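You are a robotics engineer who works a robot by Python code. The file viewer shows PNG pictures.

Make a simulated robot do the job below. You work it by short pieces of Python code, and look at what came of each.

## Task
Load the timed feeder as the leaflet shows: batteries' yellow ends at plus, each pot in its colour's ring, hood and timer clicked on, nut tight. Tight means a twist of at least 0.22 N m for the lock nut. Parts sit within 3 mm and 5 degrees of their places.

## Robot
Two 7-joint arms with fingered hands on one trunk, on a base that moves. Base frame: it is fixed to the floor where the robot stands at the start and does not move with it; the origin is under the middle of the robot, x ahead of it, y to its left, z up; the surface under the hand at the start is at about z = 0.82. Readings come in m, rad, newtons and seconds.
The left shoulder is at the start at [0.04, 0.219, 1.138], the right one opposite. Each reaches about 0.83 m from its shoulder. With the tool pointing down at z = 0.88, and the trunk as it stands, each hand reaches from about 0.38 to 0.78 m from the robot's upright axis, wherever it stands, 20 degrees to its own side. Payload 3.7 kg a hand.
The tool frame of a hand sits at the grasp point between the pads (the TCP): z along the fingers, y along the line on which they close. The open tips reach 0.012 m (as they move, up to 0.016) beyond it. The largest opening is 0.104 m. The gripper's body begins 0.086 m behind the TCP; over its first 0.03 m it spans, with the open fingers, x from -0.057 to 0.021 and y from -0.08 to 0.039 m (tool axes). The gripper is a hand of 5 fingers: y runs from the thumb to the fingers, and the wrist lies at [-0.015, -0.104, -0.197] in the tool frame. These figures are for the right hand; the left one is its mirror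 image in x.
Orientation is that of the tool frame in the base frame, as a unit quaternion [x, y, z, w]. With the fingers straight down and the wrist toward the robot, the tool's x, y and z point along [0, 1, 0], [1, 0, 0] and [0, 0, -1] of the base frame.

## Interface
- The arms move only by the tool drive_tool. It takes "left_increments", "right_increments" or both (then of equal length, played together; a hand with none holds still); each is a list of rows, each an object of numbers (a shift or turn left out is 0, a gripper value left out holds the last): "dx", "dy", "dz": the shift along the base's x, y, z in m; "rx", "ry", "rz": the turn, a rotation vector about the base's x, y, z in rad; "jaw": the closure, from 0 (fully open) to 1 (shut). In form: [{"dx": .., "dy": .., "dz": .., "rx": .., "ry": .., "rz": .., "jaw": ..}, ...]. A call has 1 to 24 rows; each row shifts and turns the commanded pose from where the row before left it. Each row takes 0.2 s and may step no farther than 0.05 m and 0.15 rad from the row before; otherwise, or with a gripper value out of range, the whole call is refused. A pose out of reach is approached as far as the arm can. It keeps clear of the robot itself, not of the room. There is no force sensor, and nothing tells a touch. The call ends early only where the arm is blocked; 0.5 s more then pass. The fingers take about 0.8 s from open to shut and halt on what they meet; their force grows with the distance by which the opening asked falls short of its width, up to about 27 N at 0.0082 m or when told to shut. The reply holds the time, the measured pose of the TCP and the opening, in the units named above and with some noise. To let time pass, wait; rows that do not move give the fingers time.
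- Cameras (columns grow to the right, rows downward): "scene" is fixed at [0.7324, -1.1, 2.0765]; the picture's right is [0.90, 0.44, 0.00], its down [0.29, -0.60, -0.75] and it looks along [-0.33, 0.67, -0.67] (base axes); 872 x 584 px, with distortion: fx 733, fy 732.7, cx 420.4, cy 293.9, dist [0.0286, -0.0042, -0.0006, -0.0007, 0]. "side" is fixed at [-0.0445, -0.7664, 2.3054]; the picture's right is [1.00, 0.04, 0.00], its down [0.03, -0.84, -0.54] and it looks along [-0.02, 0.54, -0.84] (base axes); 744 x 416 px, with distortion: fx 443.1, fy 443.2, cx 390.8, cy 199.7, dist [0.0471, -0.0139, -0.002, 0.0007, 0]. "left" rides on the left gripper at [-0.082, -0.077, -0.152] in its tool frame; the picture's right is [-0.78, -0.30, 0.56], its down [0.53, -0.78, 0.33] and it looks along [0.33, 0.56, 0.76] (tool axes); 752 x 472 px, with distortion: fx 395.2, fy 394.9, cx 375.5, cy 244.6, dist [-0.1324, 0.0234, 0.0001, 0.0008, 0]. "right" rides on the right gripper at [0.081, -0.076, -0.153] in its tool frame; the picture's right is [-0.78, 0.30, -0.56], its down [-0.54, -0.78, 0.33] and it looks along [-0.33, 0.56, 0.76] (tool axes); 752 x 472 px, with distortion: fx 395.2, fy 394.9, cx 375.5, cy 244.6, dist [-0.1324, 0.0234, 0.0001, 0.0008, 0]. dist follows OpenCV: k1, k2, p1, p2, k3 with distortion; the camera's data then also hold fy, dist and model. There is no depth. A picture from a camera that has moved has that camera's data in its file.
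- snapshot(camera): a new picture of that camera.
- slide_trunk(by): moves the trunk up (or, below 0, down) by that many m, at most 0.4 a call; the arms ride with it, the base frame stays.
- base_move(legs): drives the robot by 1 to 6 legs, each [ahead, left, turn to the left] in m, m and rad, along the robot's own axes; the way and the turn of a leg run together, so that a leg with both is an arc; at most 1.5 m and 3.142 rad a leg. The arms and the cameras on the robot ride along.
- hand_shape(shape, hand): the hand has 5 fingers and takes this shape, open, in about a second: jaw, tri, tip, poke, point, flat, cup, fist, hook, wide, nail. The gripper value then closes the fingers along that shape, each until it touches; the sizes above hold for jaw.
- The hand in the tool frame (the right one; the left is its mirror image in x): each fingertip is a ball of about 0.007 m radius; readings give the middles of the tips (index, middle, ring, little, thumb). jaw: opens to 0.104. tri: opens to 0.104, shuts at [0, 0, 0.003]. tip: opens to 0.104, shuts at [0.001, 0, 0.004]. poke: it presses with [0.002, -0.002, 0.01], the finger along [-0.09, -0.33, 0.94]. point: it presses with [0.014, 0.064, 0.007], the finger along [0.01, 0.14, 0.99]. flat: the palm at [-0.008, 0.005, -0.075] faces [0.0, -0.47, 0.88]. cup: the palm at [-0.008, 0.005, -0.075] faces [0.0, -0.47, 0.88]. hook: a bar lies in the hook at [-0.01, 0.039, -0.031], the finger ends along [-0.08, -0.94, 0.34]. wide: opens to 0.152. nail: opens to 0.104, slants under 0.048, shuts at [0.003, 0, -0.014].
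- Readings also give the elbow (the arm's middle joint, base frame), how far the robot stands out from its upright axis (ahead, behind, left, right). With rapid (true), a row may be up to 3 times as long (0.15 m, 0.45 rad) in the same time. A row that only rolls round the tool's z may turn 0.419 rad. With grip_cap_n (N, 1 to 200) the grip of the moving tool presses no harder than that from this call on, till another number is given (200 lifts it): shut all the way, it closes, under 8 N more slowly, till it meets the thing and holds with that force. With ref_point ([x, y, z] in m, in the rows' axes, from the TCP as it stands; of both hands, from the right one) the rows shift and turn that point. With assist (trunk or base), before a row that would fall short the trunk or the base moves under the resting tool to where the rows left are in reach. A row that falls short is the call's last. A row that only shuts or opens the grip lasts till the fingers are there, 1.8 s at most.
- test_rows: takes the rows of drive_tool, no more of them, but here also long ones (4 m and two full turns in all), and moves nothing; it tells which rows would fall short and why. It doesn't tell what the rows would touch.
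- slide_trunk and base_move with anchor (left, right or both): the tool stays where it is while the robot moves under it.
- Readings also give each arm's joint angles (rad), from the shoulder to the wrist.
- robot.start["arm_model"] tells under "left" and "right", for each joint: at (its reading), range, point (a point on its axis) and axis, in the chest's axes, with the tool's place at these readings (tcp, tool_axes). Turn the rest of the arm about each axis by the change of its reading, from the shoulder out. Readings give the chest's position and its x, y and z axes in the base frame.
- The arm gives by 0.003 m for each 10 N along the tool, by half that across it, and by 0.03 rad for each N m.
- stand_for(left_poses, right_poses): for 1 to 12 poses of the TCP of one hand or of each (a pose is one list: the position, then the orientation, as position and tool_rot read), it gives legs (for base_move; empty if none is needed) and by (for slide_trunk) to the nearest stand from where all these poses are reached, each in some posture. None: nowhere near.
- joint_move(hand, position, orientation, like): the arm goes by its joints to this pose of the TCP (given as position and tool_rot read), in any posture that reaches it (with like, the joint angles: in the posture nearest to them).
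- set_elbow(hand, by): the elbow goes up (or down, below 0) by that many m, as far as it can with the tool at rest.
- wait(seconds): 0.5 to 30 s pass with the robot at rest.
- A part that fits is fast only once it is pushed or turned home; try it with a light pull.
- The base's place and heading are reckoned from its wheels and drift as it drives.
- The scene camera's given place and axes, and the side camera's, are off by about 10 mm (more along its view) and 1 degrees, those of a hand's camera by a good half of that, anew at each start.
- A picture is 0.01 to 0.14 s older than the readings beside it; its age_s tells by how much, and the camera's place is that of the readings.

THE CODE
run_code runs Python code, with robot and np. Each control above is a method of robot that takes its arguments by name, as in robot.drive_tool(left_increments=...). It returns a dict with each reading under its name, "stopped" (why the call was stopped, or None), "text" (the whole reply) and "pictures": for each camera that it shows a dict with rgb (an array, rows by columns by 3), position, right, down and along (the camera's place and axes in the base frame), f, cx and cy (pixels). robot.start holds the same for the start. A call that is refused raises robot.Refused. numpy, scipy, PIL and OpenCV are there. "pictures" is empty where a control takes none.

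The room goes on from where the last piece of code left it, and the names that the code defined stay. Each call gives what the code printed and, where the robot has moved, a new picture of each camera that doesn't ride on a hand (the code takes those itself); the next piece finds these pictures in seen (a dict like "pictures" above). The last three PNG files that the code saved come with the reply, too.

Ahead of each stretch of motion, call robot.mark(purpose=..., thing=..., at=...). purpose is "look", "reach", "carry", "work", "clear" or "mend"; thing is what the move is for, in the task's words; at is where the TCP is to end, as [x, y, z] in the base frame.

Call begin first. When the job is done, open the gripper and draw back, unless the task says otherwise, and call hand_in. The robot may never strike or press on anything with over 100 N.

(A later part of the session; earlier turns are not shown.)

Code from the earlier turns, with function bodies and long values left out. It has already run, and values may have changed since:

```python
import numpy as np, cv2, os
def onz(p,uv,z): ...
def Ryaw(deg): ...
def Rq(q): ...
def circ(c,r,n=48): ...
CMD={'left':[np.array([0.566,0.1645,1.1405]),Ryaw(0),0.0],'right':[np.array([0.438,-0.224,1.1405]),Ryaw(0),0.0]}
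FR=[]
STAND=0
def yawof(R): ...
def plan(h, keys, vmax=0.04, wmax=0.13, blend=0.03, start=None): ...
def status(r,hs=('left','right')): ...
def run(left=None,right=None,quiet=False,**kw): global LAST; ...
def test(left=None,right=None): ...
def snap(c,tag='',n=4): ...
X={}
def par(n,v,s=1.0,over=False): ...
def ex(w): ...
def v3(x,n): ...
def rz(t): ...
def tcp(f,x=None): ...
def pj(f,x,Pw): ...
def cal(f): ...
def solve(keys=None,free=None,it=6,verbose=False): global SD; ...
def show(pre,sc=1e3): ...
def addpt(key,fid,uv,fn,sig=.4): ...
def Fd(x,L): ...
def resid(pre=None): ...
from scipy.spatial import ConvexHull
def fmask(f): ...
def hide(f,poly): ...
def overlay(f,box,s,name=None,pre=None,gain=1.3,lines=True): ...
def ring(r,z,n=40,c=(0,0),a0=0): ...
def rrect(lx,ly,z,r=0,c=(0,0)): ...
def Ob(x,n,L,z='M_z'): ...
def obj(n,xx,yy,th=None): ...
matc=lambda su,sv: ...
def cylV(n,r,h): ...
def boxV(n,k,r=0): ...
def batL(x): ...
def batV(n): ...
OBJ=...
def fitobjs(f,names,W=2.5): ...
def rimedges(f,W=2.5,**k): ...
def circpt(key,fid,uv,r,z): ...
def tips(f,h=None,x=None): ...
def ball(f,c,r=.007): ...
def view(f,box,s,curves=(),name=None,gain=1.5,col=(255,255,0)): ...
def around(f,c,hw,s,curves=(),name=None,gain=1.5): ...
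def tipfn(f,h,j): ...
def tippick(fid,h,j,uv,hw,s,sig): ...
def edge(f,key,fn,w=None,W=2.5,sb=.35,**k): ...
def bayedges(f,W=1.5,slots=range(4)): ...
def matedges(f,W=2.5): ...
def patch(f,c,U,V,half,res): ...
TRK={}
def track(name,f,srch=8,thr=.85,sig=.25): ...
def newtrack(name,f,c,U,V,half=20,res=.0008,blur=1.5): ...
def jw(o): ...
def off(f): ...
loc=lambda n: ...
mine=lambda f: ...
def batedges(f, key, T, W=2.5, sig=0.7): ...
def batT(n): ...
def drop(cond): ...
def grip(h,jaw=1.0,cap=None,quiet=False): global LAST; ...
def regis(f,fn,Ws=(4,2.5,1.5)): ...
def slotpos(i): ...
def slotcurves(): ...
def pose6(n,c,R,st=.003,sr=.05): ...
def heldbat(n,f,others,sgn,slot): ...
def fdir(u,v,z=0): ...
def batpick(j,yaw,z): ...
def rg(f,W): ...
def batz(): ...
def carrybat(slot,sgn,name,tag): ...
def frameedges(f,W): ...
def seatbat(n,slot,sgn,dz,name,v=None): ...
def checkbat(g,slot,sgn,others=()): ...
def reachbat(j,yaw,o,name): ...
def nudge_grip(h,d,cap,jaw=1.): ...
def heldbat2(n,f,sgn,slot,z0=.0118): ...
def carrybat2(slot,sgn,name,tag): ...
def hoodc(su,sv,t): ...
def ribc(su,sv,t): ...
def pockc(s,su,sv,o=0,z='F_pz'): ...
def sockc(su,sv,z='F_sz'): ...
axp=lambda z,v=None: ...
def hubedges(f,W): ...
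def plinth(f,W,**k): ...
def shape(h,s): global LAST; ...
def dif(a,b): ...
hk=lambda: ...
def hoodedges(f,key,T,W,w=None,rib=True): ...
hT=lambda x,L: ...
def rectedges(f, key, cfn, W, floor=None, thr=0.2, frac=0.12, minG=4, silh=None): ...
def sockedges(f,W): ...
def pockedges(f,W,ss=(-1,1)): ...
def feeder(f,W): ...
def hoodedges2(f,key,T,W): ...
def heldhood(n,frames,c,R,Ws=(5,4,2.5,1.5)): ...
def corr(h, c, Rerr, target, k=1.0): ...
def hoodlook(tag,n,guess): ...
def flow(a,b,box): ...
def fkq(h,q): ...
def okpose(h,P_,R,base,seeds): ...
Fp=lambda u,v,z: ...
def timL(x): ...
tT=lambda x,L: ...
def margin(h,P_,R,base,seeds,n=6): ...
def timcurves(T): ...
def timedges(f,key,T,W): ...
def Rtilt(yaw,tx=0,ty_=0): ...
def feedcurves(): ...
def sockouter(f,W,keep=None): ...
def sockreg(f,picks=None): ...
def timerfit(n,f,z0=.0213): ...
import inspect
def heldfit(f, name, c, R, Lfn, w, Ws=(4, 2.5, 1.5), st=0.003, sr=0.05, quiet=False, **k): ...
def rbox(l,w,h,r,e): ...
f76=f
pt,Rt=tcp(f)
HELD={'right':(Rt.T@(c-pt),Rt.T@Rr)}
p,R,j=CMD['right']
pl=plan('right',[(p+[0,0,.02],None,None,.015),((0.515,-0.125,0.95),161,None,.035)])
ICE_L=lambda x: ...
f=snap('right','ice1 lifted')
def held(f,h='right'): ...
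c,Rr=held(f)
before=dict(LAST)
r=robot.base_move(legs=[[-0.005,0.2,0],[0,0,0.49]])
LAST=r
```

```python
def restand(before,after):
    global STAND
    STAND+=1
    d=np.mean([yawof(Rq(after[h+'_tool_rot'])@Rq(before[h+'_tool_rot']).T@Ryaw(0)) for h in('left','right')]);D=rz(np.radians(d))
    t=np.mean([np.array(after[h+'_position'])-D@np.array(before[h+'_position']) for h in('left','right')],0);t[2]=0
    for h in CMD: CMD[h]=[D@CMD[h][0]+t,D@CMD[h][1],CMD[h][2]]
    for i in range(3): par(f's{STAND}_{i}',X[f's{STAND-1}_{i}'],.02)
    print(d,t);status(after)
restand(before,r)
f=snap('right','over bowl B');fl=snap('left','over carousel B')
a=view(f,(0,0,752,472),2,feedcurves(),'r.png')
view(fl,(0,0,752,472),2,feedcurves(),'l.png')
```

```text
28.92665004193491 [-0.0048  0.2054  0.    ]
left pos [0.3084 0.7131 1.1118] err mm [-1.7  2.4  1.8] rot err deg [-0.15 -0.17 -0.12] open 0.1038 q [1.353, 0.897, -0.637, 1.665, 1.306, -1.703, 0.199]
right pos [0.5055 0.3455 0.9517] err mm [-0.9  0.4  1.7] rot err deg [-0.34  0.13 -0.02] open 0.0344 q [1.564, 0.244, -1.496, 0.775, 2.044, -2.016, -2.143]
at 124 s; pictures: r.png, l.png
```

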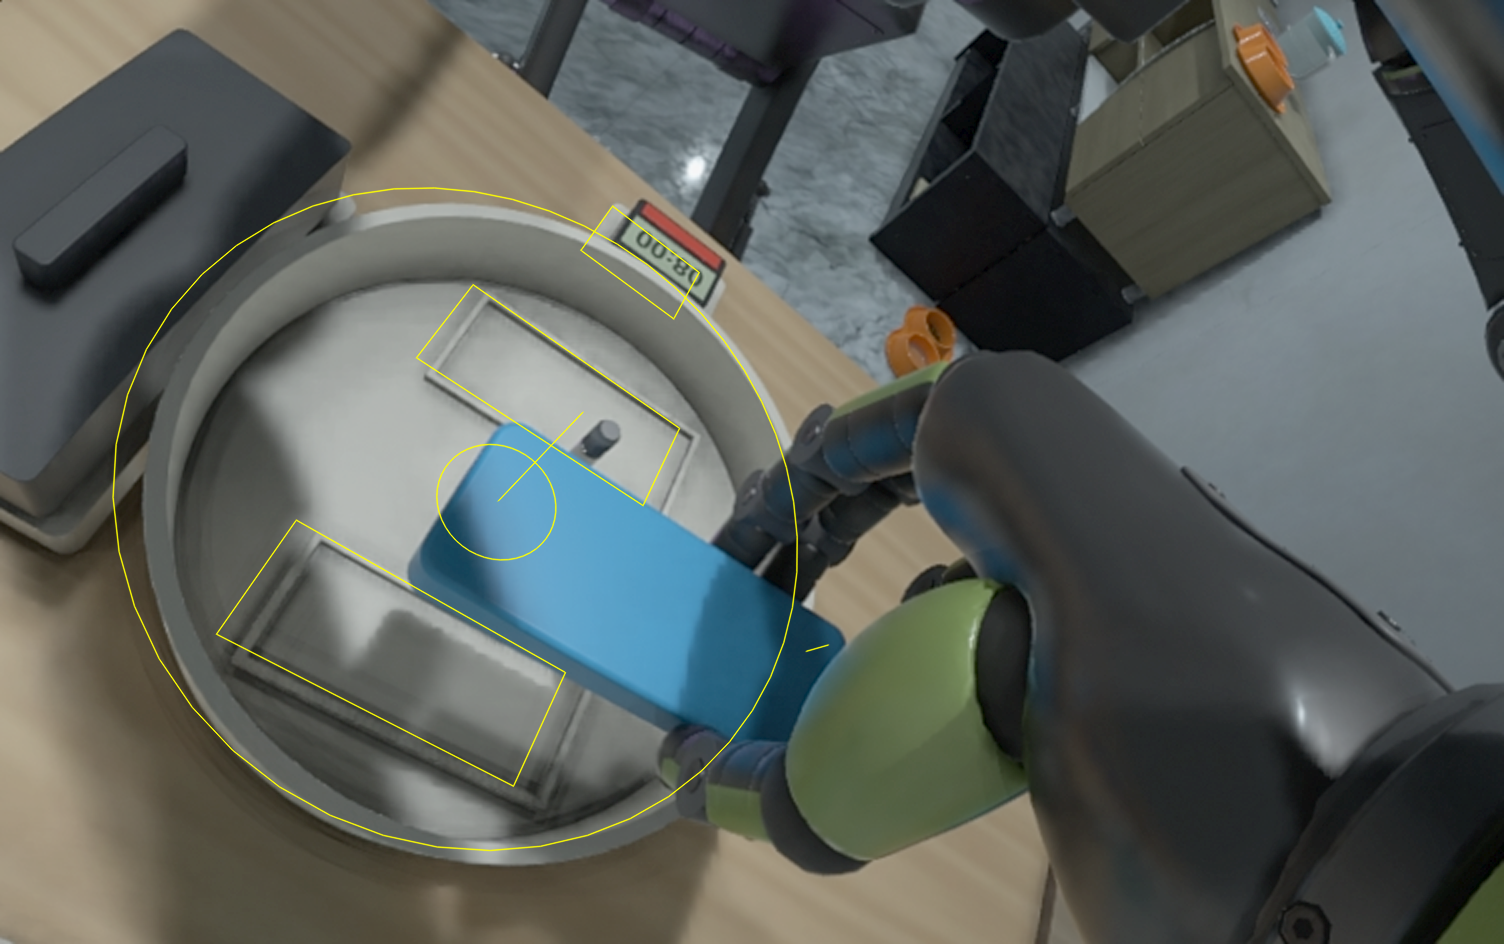

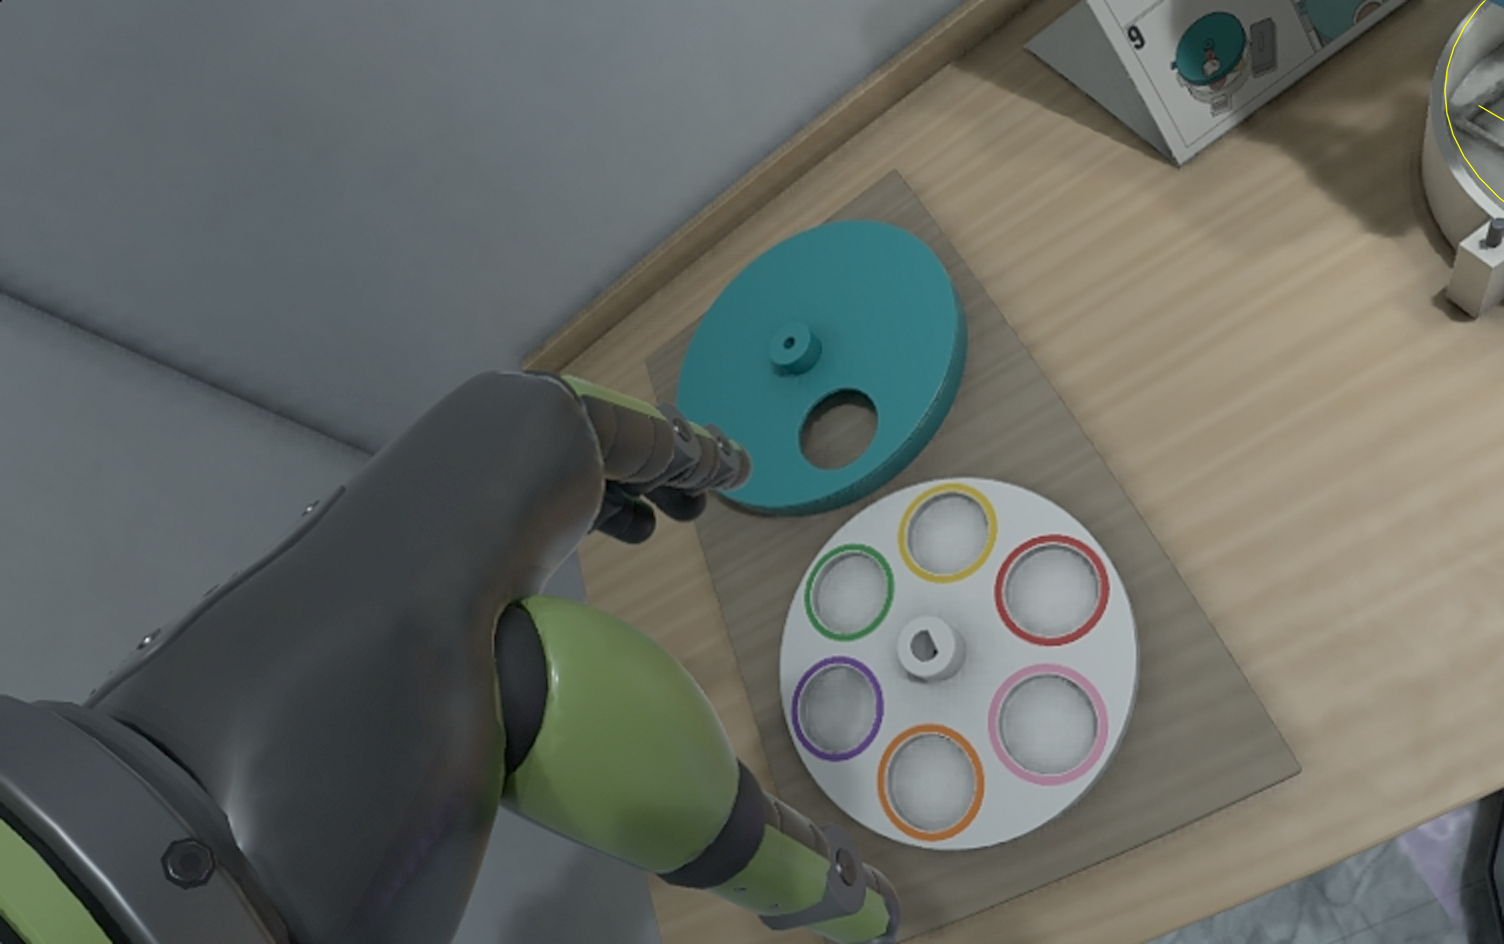

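```python
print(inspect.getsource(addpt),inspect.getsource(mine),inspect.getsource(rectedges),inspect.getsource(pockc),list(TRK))
f78=f;f79=fl
def hideheld(f,V,grow=4):
    uv=pj(f,X,V);hv=uv[ConvexHull(uv).vertices];m=np.zeros(f['rgb'].shape[:2],np.uint8);cv2.fillPoly(m,[np.round(hv).astype(np.int32)],1)
    m=cv2.dilate(m,np.ones((2*grow+1,2*grow+1),np.uint8));fmask(f)[m>0]=0
addpt('tmp1',f['id'],(603/2,431/2),lambda x:Fd(x,[0,0,x['F_tz']])[0],2)
addpt('tmp2',f['id'],(693/2,438/2),lambda x:Fd(x,[-x['F_pu']-x['F_pw']/2,x['F_pl']/2,x['F_pz']])[0],2)
addpt('tmp3',f['id'],(240/2,655/2),lambda x:Fd(x,[x['F_pu']+x['F_pw']/2,-x['F_pl']/2,x['F_pz']])[0],2)
addpt('tmp4',f['id'],(538/2,803/2),lambda x:Fd(x,[x['F_pu']+x['F_pw']/2,x['F_pl']/2,x['F_pz']])[0],2)
fr=lambda n:n.startswith('s1_') or n.startswith(f"f{f['id']}_")
solve(mine(f),fr,5);show('s1_')
drop(lambda k:str(k[1]).startswith('tmp'))
c,Rr=held(f)
hideheld(f,ICE_L(X)@Rr.T+c,6)
hide(f,[(280,205),(315,205),(315,235),(280,235)])
for W in (5,3,2,1.5):
    rimedges(f,W);pockedges(f,min(W,2.5));solve(mine(f),fr,4);show('s1_')
off(f)
overlay(f,(40,60,440,460),3,'r.png')
print(np.round([SD[f's1_{i}']*1e3 for i in range(3)],2))
```

```text
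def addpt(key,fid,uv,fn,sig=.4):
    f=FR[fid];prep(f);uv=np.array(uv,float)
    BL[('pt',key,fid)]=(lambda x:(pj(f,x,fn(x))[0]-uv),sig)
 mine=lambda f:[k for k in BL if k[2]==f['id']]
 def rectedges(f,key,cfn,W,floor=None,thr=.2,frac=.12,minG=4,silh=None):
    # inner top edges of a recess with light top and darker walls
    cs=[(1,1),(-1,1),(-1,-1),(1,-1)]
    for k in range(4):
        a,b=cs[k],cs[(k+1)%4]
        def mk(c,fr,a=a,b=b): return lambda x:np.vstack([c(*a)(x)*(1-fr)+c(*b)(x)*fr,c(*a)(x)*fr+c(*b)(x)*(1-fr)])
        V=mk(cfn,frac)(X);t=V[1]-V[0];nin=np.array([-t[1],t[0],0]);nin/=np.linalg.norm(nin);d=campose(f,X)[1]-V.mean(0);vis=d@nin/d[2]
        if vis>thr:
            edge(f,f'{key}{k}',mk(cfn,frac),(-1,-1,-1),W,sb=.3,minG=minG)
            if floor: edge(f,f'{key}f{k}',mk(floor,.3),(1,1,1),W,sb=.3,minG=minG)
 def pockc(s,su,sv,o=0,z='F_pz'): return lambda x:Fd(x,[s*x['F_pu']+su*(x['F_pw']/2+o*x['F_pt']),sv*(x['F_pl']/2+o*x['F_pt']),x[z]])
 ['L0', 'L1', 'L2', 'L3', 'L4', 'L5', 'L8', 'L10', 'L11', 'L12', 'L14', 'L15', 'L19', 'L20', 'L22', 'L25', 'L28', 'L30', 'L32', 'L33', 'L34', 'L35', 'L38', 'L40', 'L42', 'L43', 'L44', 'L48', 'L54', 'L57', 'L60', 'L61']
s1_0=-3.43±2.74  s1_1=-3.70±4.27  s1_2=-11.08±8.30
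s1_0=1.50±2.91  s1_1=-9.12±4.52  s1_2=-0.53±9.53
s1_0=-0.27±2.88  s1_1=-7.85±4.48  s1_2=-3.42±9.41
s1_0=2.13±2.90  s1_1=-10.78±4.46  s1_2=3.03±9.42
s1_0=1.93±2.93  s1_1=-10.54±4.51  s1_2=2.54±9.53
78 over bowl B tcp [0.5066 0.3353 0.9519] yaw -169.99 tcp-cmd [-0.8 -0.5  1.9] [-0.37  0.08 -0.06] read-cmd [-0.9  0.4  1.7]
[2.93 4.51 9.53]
at 124 s; pictures: r.png
```

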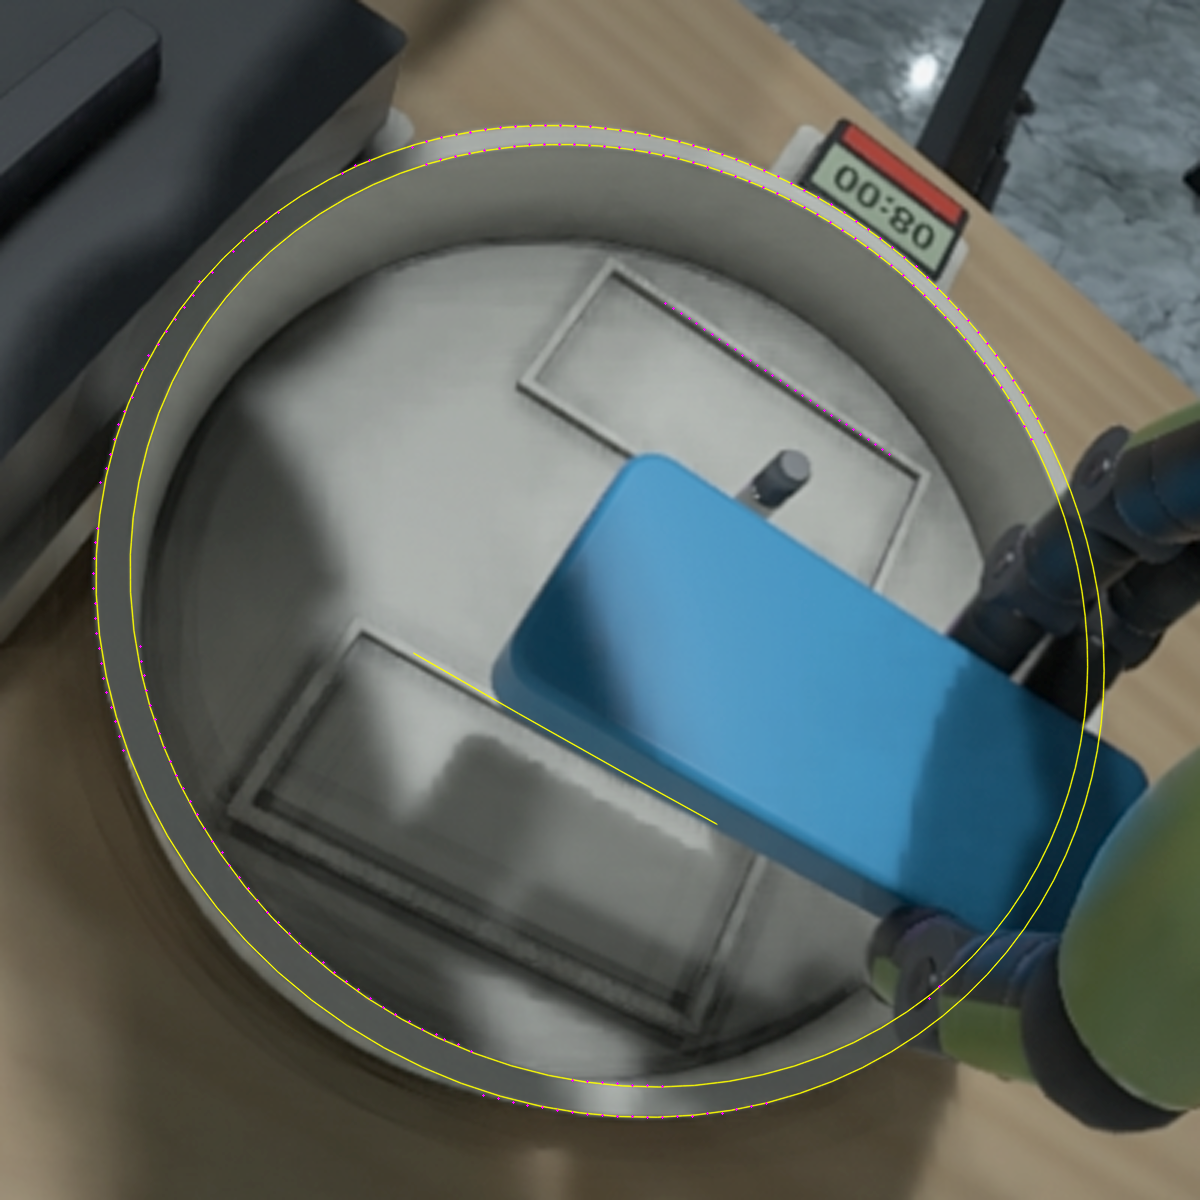

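```python
fr=lambda n:n.startswith('s1_') or n.startswith('f78_') or n.startswith('f79_')
print([ (k,track(k,f79,14,.75)) for k in TRK if track(k,f79,14,.75)])
for W in (4,2):
    rimedges(f79,W); solve(mine(f78)+mine(f79),fr,4);show('s1_')
off(f78);off(f79)
overlay(f79,(500,0,752,200),5,'l.png')
draw_=view(f78,(100,130,370,420),5,feedcurves(),'r.png',gain=1.6)
resid if False else None
```

```text
[]
s1_0=2.54±2.83  s1_1=-11.01±4.36  s1_2=3.95±9.28
s1_0=2.54±2.83  s1_1=-11.06±4.36  s1_2=3.92±9.28
78 over bowl B tcp [0.5066 0.3354 0.9519] yaw -169.91 tcp-cmd [-1.  -0.6  1.9] [-0.37  0.08 -0.06] read-cmd [-0.9  0.4  1.7]
79 over carousel B tcp [0.3081 0.7037 1.1117] yaw 7.13 tcp-cmd [-1.7  2.8  1.7] [-0.22 -0.17 -0.02] read-cmd [-1.7  2.4  1.8]
at 124 s; pictures: l.png, r.png
```

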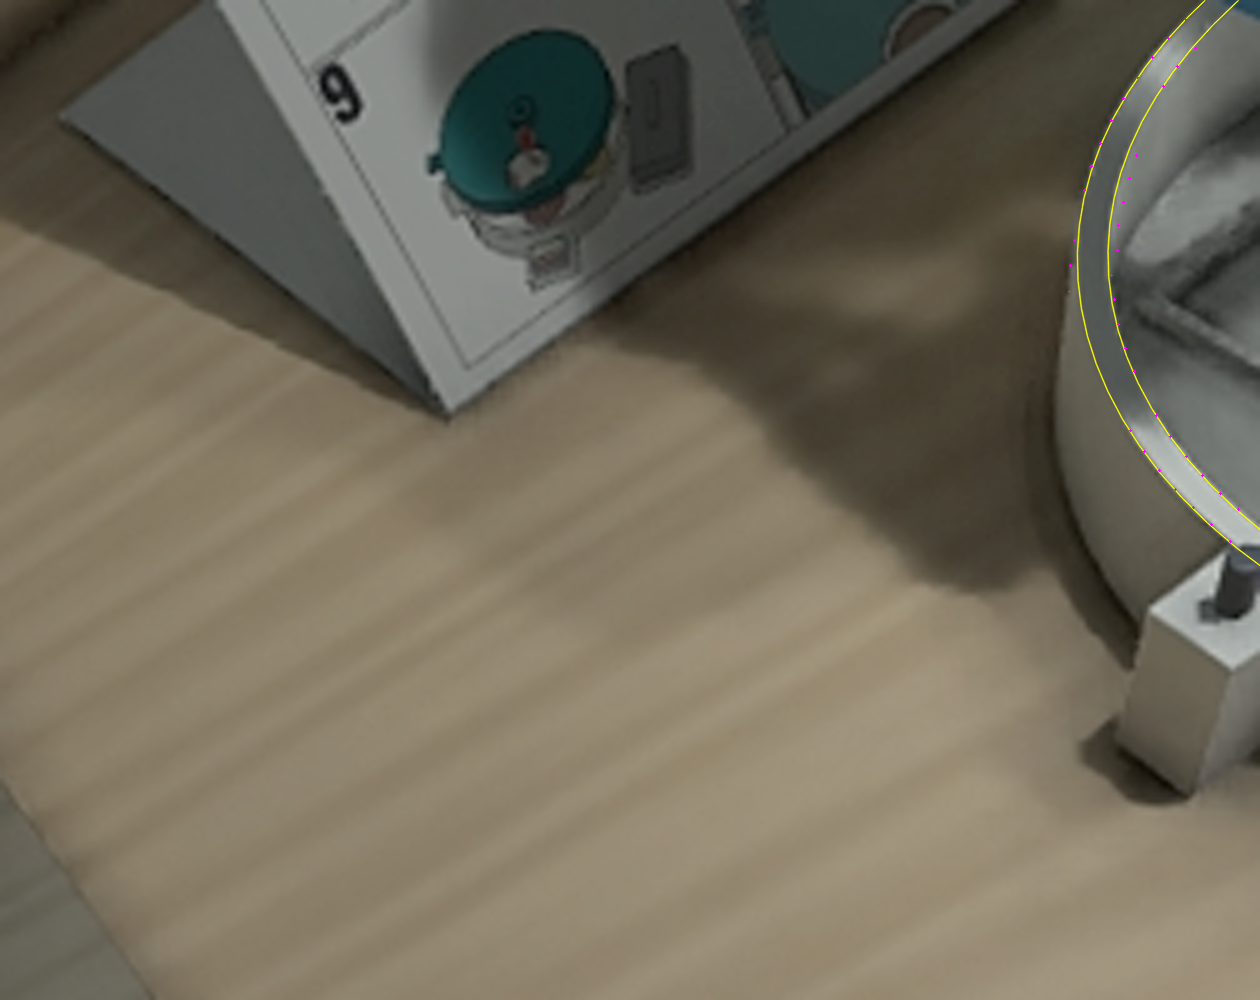

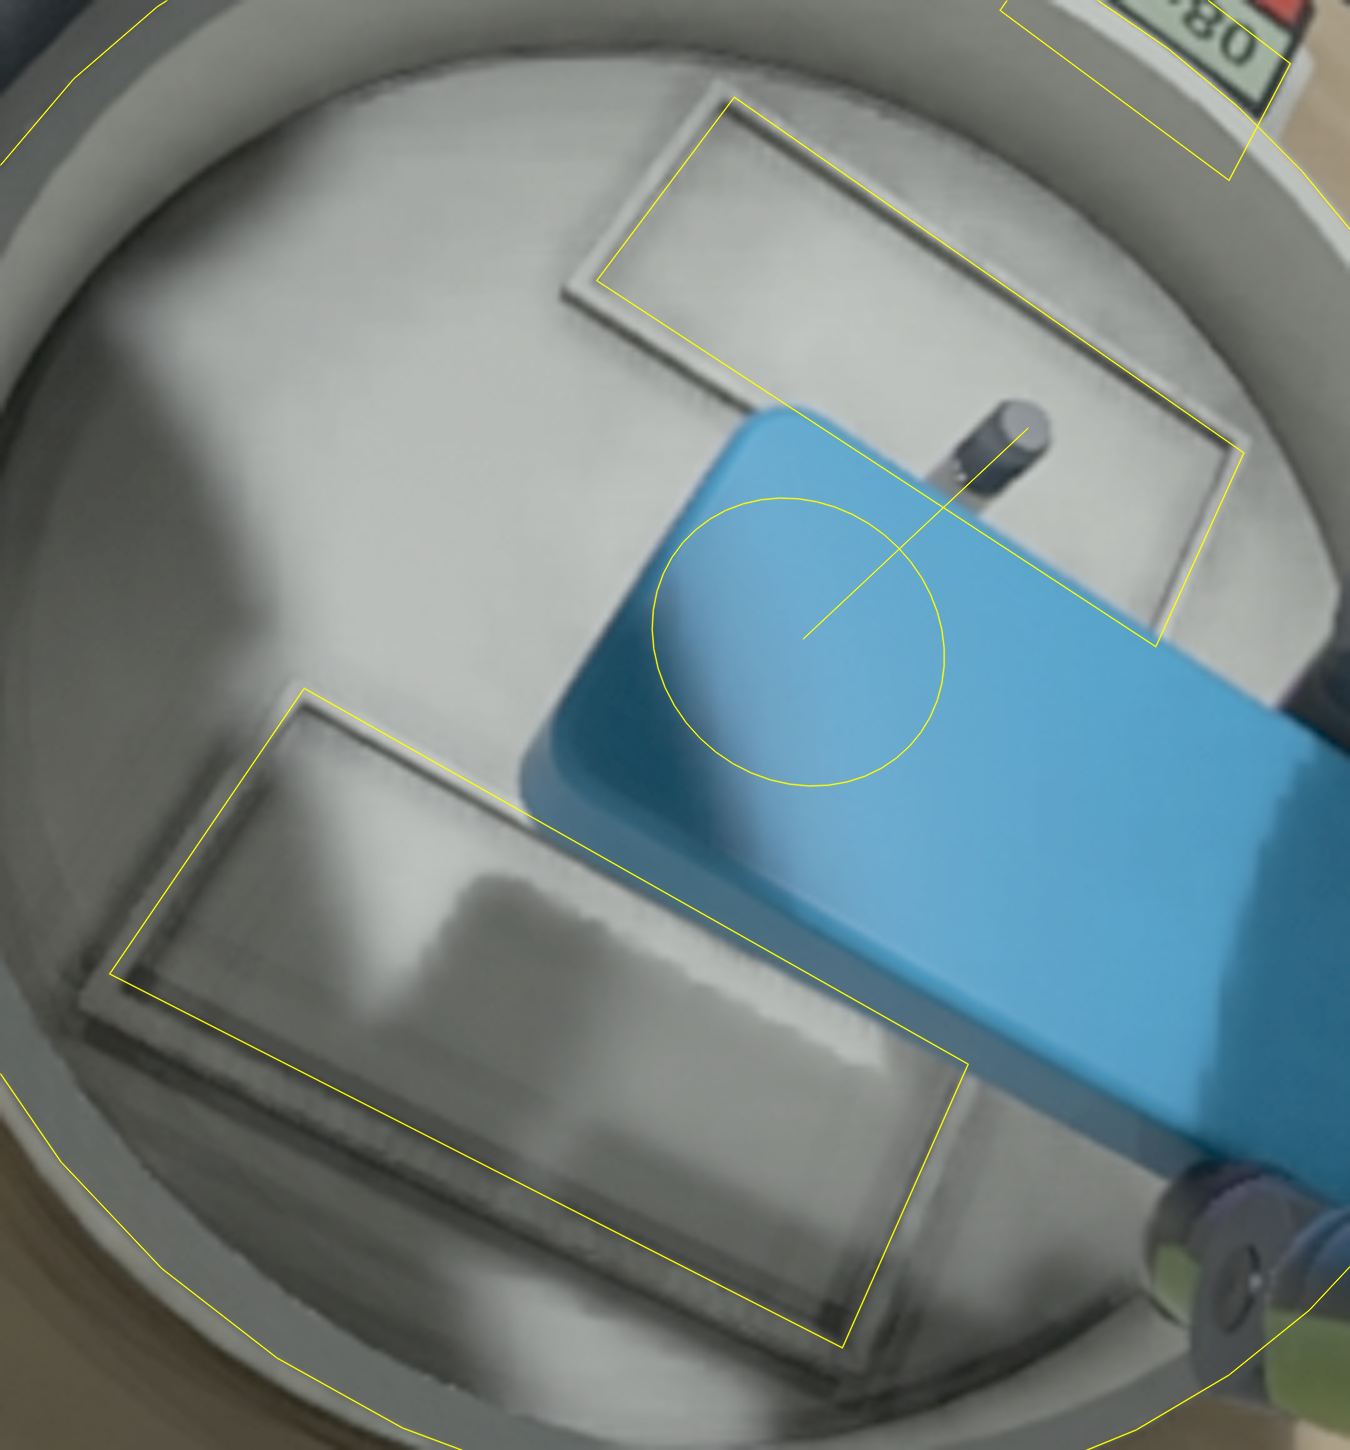

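```python
g=cal(f79)
RN=['red','yellow','green','purple','orange','pink']
uv79={'red':(1052,590),'yellow':(948,533),'green':(849,592),'purple':(838,708),'orange':(931,782),'pink':(1048,724)}
for z in (0.845,0.85,0.855):
    Pp=np.array([np.ravel(onz(g,np.array(uv79[k])/2,z)) for k in RN]);c=Pp.mean(0);print(z,c,np.linalg.norm(Pp-c,axis=1),np.degrees(np.arctan2((Pp-c)[:,1],(Pp-c)[:,0])))
print([(q['id'],q['cam'],q['tag']) for q in FR[60:]])
f74=FR[74]
view(f74,(470,0,720,270),4,[],'a.png')
view(FR[6],(540,160,730,245),7,[],'b.png')
```

```text
0.845 [0.3748 0.7411 0.845 ] [0.0713 0.0711 0.0717 0.0711 0.0713 0.0714] [ -83.1127  -23.1606   37.0688   96.8296  157.0113 -143.0891]
0.85 [0.3733 0.7396 0.85  ] [0.0705 0.0703 0.0709 0.0703 0.0705 0.0705] [ -83.1127  -23.1606   37.0688   96.8296  157.0113 -143.0891]
0.855 [0.3718 0.7381 0.855 ] [0.0697 0.0695 0.07   0.0694 0.0696 0.0697] [ -83.1127  -23.1606   37.0688   96.8296  157.0113 -143.0891]
[(60, 'left', 'hood on'), (61, 'right', 'timer open'), (62, 'right', 'timer grip'), (63, 'right', 'timer over'), (64, 'right', 'timer over b'), (65, 'right', 'timer in'), (66, 'right', 'timer in2'), (67, 'left', 'timer in2'), (68, 'side', 'timer in2'), (69, 'scene', 'timer in2'), (70, 'right', 'timer press'), (71, 'right', 'timer press2'), (72, 'right', 'timer pull'), (73, 'right', 'timer pull a'), (74, 'right', 'timer pull b'), (75, 'right', 'ice1 hover'), (76, 'right', 'ice1 gripped'), (77, 'right', 'ice1 lifted'), (78, 'right', 'over bowl B'), (79, 'left', 'over carousel B')]
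at 124 s; pictures: a.png, b.png
```

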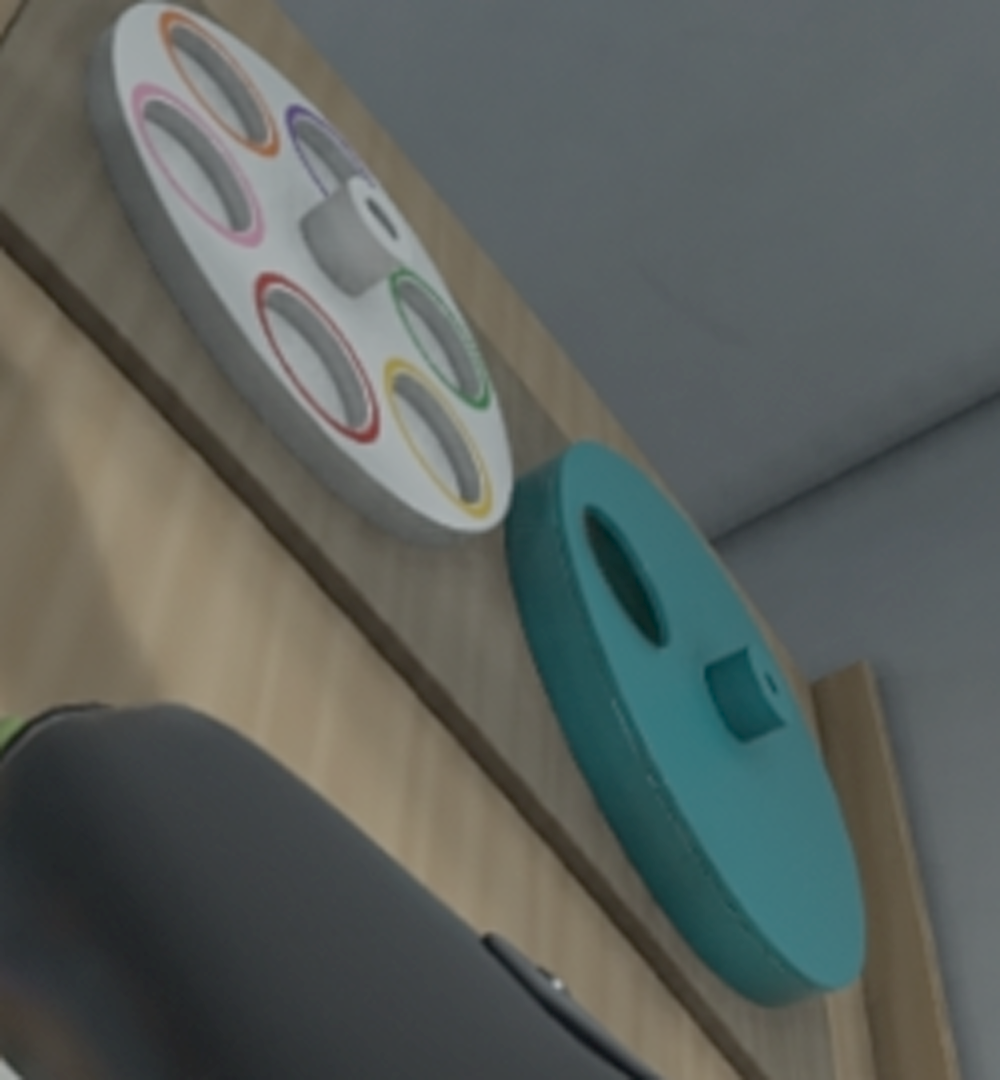

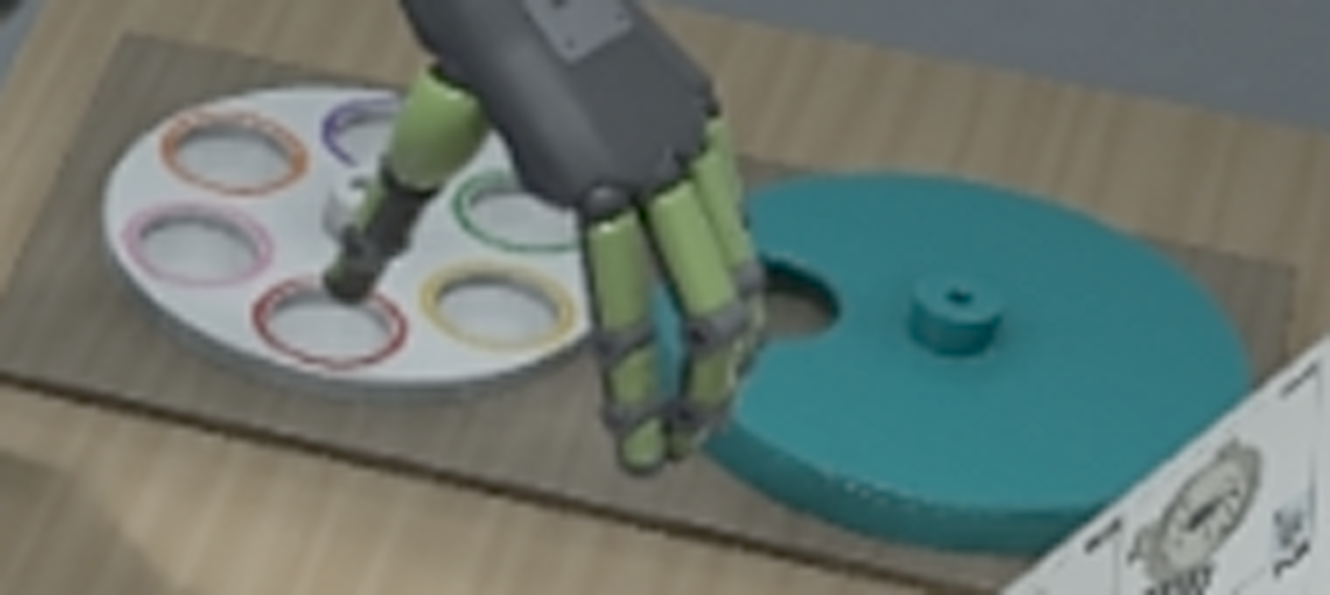

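```python
fs=snap('scene','B0',8);print(fs['position'],FR[6]['position'])
par('C_x',.374,.02);par('C_y',.74,.02);par('C_th',np.radians(-83.1),.1);par('C_z',.846,.01);par('C_rc',.071,.005);par('C_ro',.032,.005);par('C_R',.106,.01)
par('C_hr',.016,.005);par('C_hz',.027,.01);par('C_wr',.0265,.005)
RW={'red':(0,-1,-1),'yellow':(0,0,-1),'green':(-1,-.2,-1),'purple':(-1,-1,-.2),'orange':(0,-.6,-1),'pink':(0,-1,-.2)}
def Cm(x,L): return np.atleast_2d(L)@rz(x['C_th']).T+[x['C_x'],x['C_y'],x['C_z']]
def rcen(x,i): a=i*np.pi/3;return (x['C_rc']*np.cos(a),x['C_rc']*np.sin(a))
def ringpt(i,T=Cm): return lambda x:T(x,[*rcen(x,i),0])[0]
for i,k in enumerate(RN): addpt('tmp'+k,79,np.array(uv79[k])/2,ringpt(i),1.)
u74={'red':(317,358),'yellow':(438,438),'green':(440,339),'orange':(219,83),'pink':(198,165)}
for k in u74: addpt('tmp'+k,74,np.array([470,0])+np.array(u74[k])/4-.375,ringpt(RN.index(k)),1.)
u6={'red':(330,322),'yellow':(497,305),'orange':(234,151),'pink':(198,244)}
for k in u6: addpt('tmp'+k,fs['id'],np.array([540,160])+np.array(u6[k])/7-.43,ringpt(RN.index(k)),.7)
rimedges(f74,3) if False else None
fr=lambda n:n.startswith(('s1_','f78_','f79_','C_','f74_'))
ks=lambda:mine(f78)+mine(f79)+mine(f74)+mine(fs)
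solve(ks(),fr,6);show('s1_');show('C_')
def carcurves(T=Cm): return [np.vstack([T(X,ring(X['C_ro'],0,40,rcen(X,i)))]*2)[:41] for i in range(6)]+[T(X,circ((0,0,0),X['C_R'])),T(X,circ((0,0,X['C_hz']),X['C_hr'])),T(X,circ((0,0,0),X['C_hr']))]
view(f79,(380,225,580,435),5,carcurves(),'a.png');view(f74,(470,0,620,150),6,carcurves(),'b.png');view(fs,(540,160,730,245),7,carcurves(),'c.png')
```

```text
[ 0.7324 -1.1     2.0765] [ 0.7324 -1.1     2.0765]
s1_0=-2.39±1.23  s1_1=-3.03±1.44  s1_2=-13.28±2.67
C_x=383.67±0.85  C_y=743.37±0.98  C_th=-84.03±0.35  C_z=842.87±1.08  C_rc=4.12±0.02  C_ro=1.83  C_R=106.00  C_hr=16.00  C_hz=27.00  C_wr=26.50
at 124 s; pictures: a.png, b.png, c.png
```

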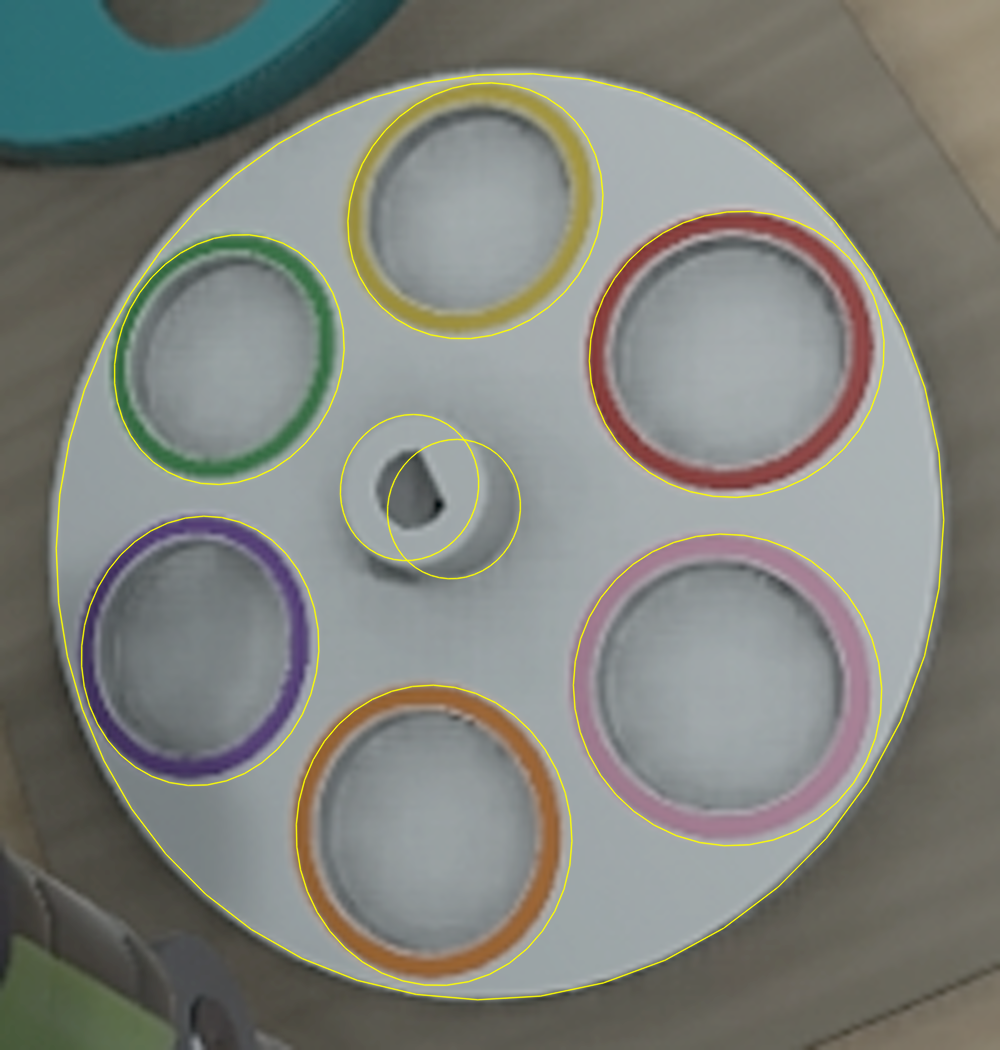

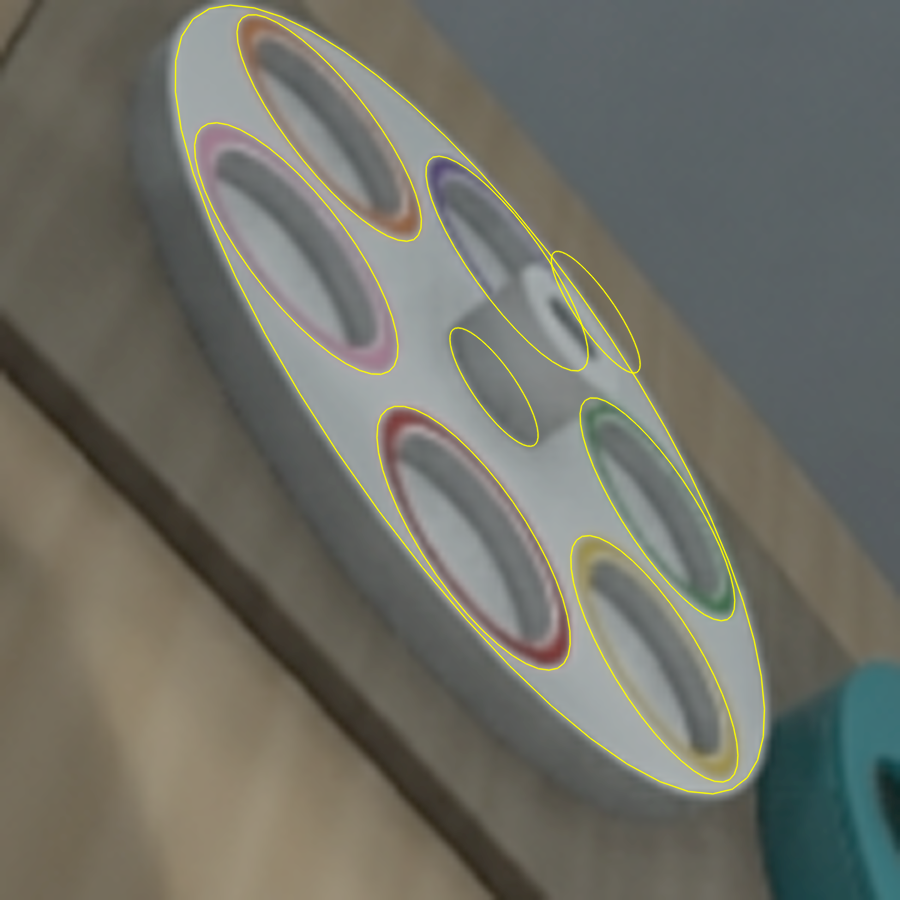

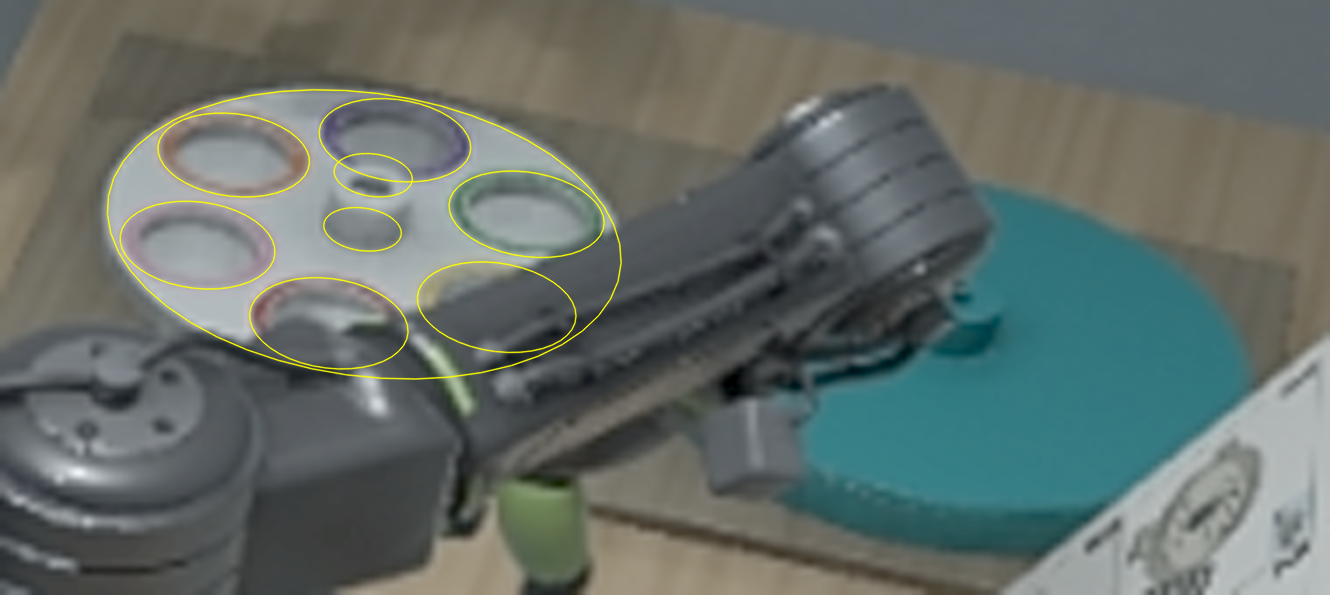

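```python
drop(lambda k:str(k[1]).startswith('tmp'))
X['C_ro']=.0312;X['C_hz']=.02;X['C_hr']=.0165;X['C_R']=.1068
def caredges(f,W,T=Cm,rings=range(6),rim=True,key='car',**k):
    for i in rings: edge(f,f'{key}{i}',lambda x,i=i:T(x,ring(x['C_ro'],0,48,rcen(x,i))),RW[RN[i]],W,closed=True,minG=5,**k)
    if rim: edge(f,key+'R',lambda x:T(x,ring(x['C_R'],0,96)),(1,1,1),W,closed=True,step=5,minG=8,**k)
f63=FR[63];f6=FR[6]
hide(f6,[(585,203),(583,185),(594,168),(612,150),(660,150),(660,235),(620,235),(620,190),(606,190),(597,203)])
fr=lambda n:n.startswith(('s1_','f78_','f79_','C_','f74_','f63_'))
ks=lambda:mine(f78)+mine(f79)+mine(f74)+mine(f63)+mine(f6)
for W in (2,1.5,1.2):
    for q in (f79,f74,f63,f6): caredges(q,W)
    rimedges(f78,1.5);pockedges(f78,1.5)
    solve(ks(),fr,4);show('s1_')
def showmm(pre): print('  '.join(f"{n}={(np.degrees(X[n]) if n.endswith('_th') else X[n]*1e3):.2f}"+(f"±{(np.degrees(SD[n]) if n.endswith('_th') else SD[n]*1e3):.2f}" if n in SD else '') for n in X if n.startswith(pre)))
showmm('C_');off(f78);off(f79);off(f63);off(f74)
view(f78,(100,130,370,420),5,feedcurves(),'r.png',gain=1.6)
view(f79,(380,225,580,435),5,carcurves(),'a.png')
```

```text
s1_0=-1.63±1.06  s1_1=-4.20±1.03  s1_2=-11.08±1.74
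s1_0=-1.77±1.07  s1_1=-4.16±1.03  s1_2=-11.19±1.74
s1_0=-1.73±1.06  s1_1=-4.20±1.03  s1_2=-11.04±1.74
C_x=383.87±0.30  C_y=744.00±0.69  C_th=-83.90±0.06  C_z=842.45±0.47  C_rc=71.89±0.17  C_ro=31.09±0.15  C_R=107.37±0.32  C_hr=16.50  C_hz=20.00  C_wr=26.50
78 over bowl B tcp [0.5074 0.3347 0.952 ] yaw -170.78 tcp-cmd [-1.1 -0.5  2. ] [-0.36  0.06 -0.07] read-cmd [-0.9  0.4  1.7]
79 over carousel B tcp [0.3145 0.7059 1.1112] yaw 6.28 tcp-cmd [-1.7  2.8  1.2] [-0.24 -0.19 -0.02] read-cmd [-1.6  2.4  1.8]
63 timer over tcp [0.3248 0.2573 0.8704] yaw 99.73 tcp-cmd [ 0.6 -0.2  0.9] [-0.06  0.16 -0.01] read-cmd [0.9 0.4 1.9]
74 timer pull b tcp [0.3241 0.2556 0.858 ] yaw 100.19 tcp-cmd [-0.5 -1.7 -0.2] [-0.03  0.43  0.  ] read-cmd [-1.  -0.2 -0.4]
at 124 s; pictures: r.png, a.png
```

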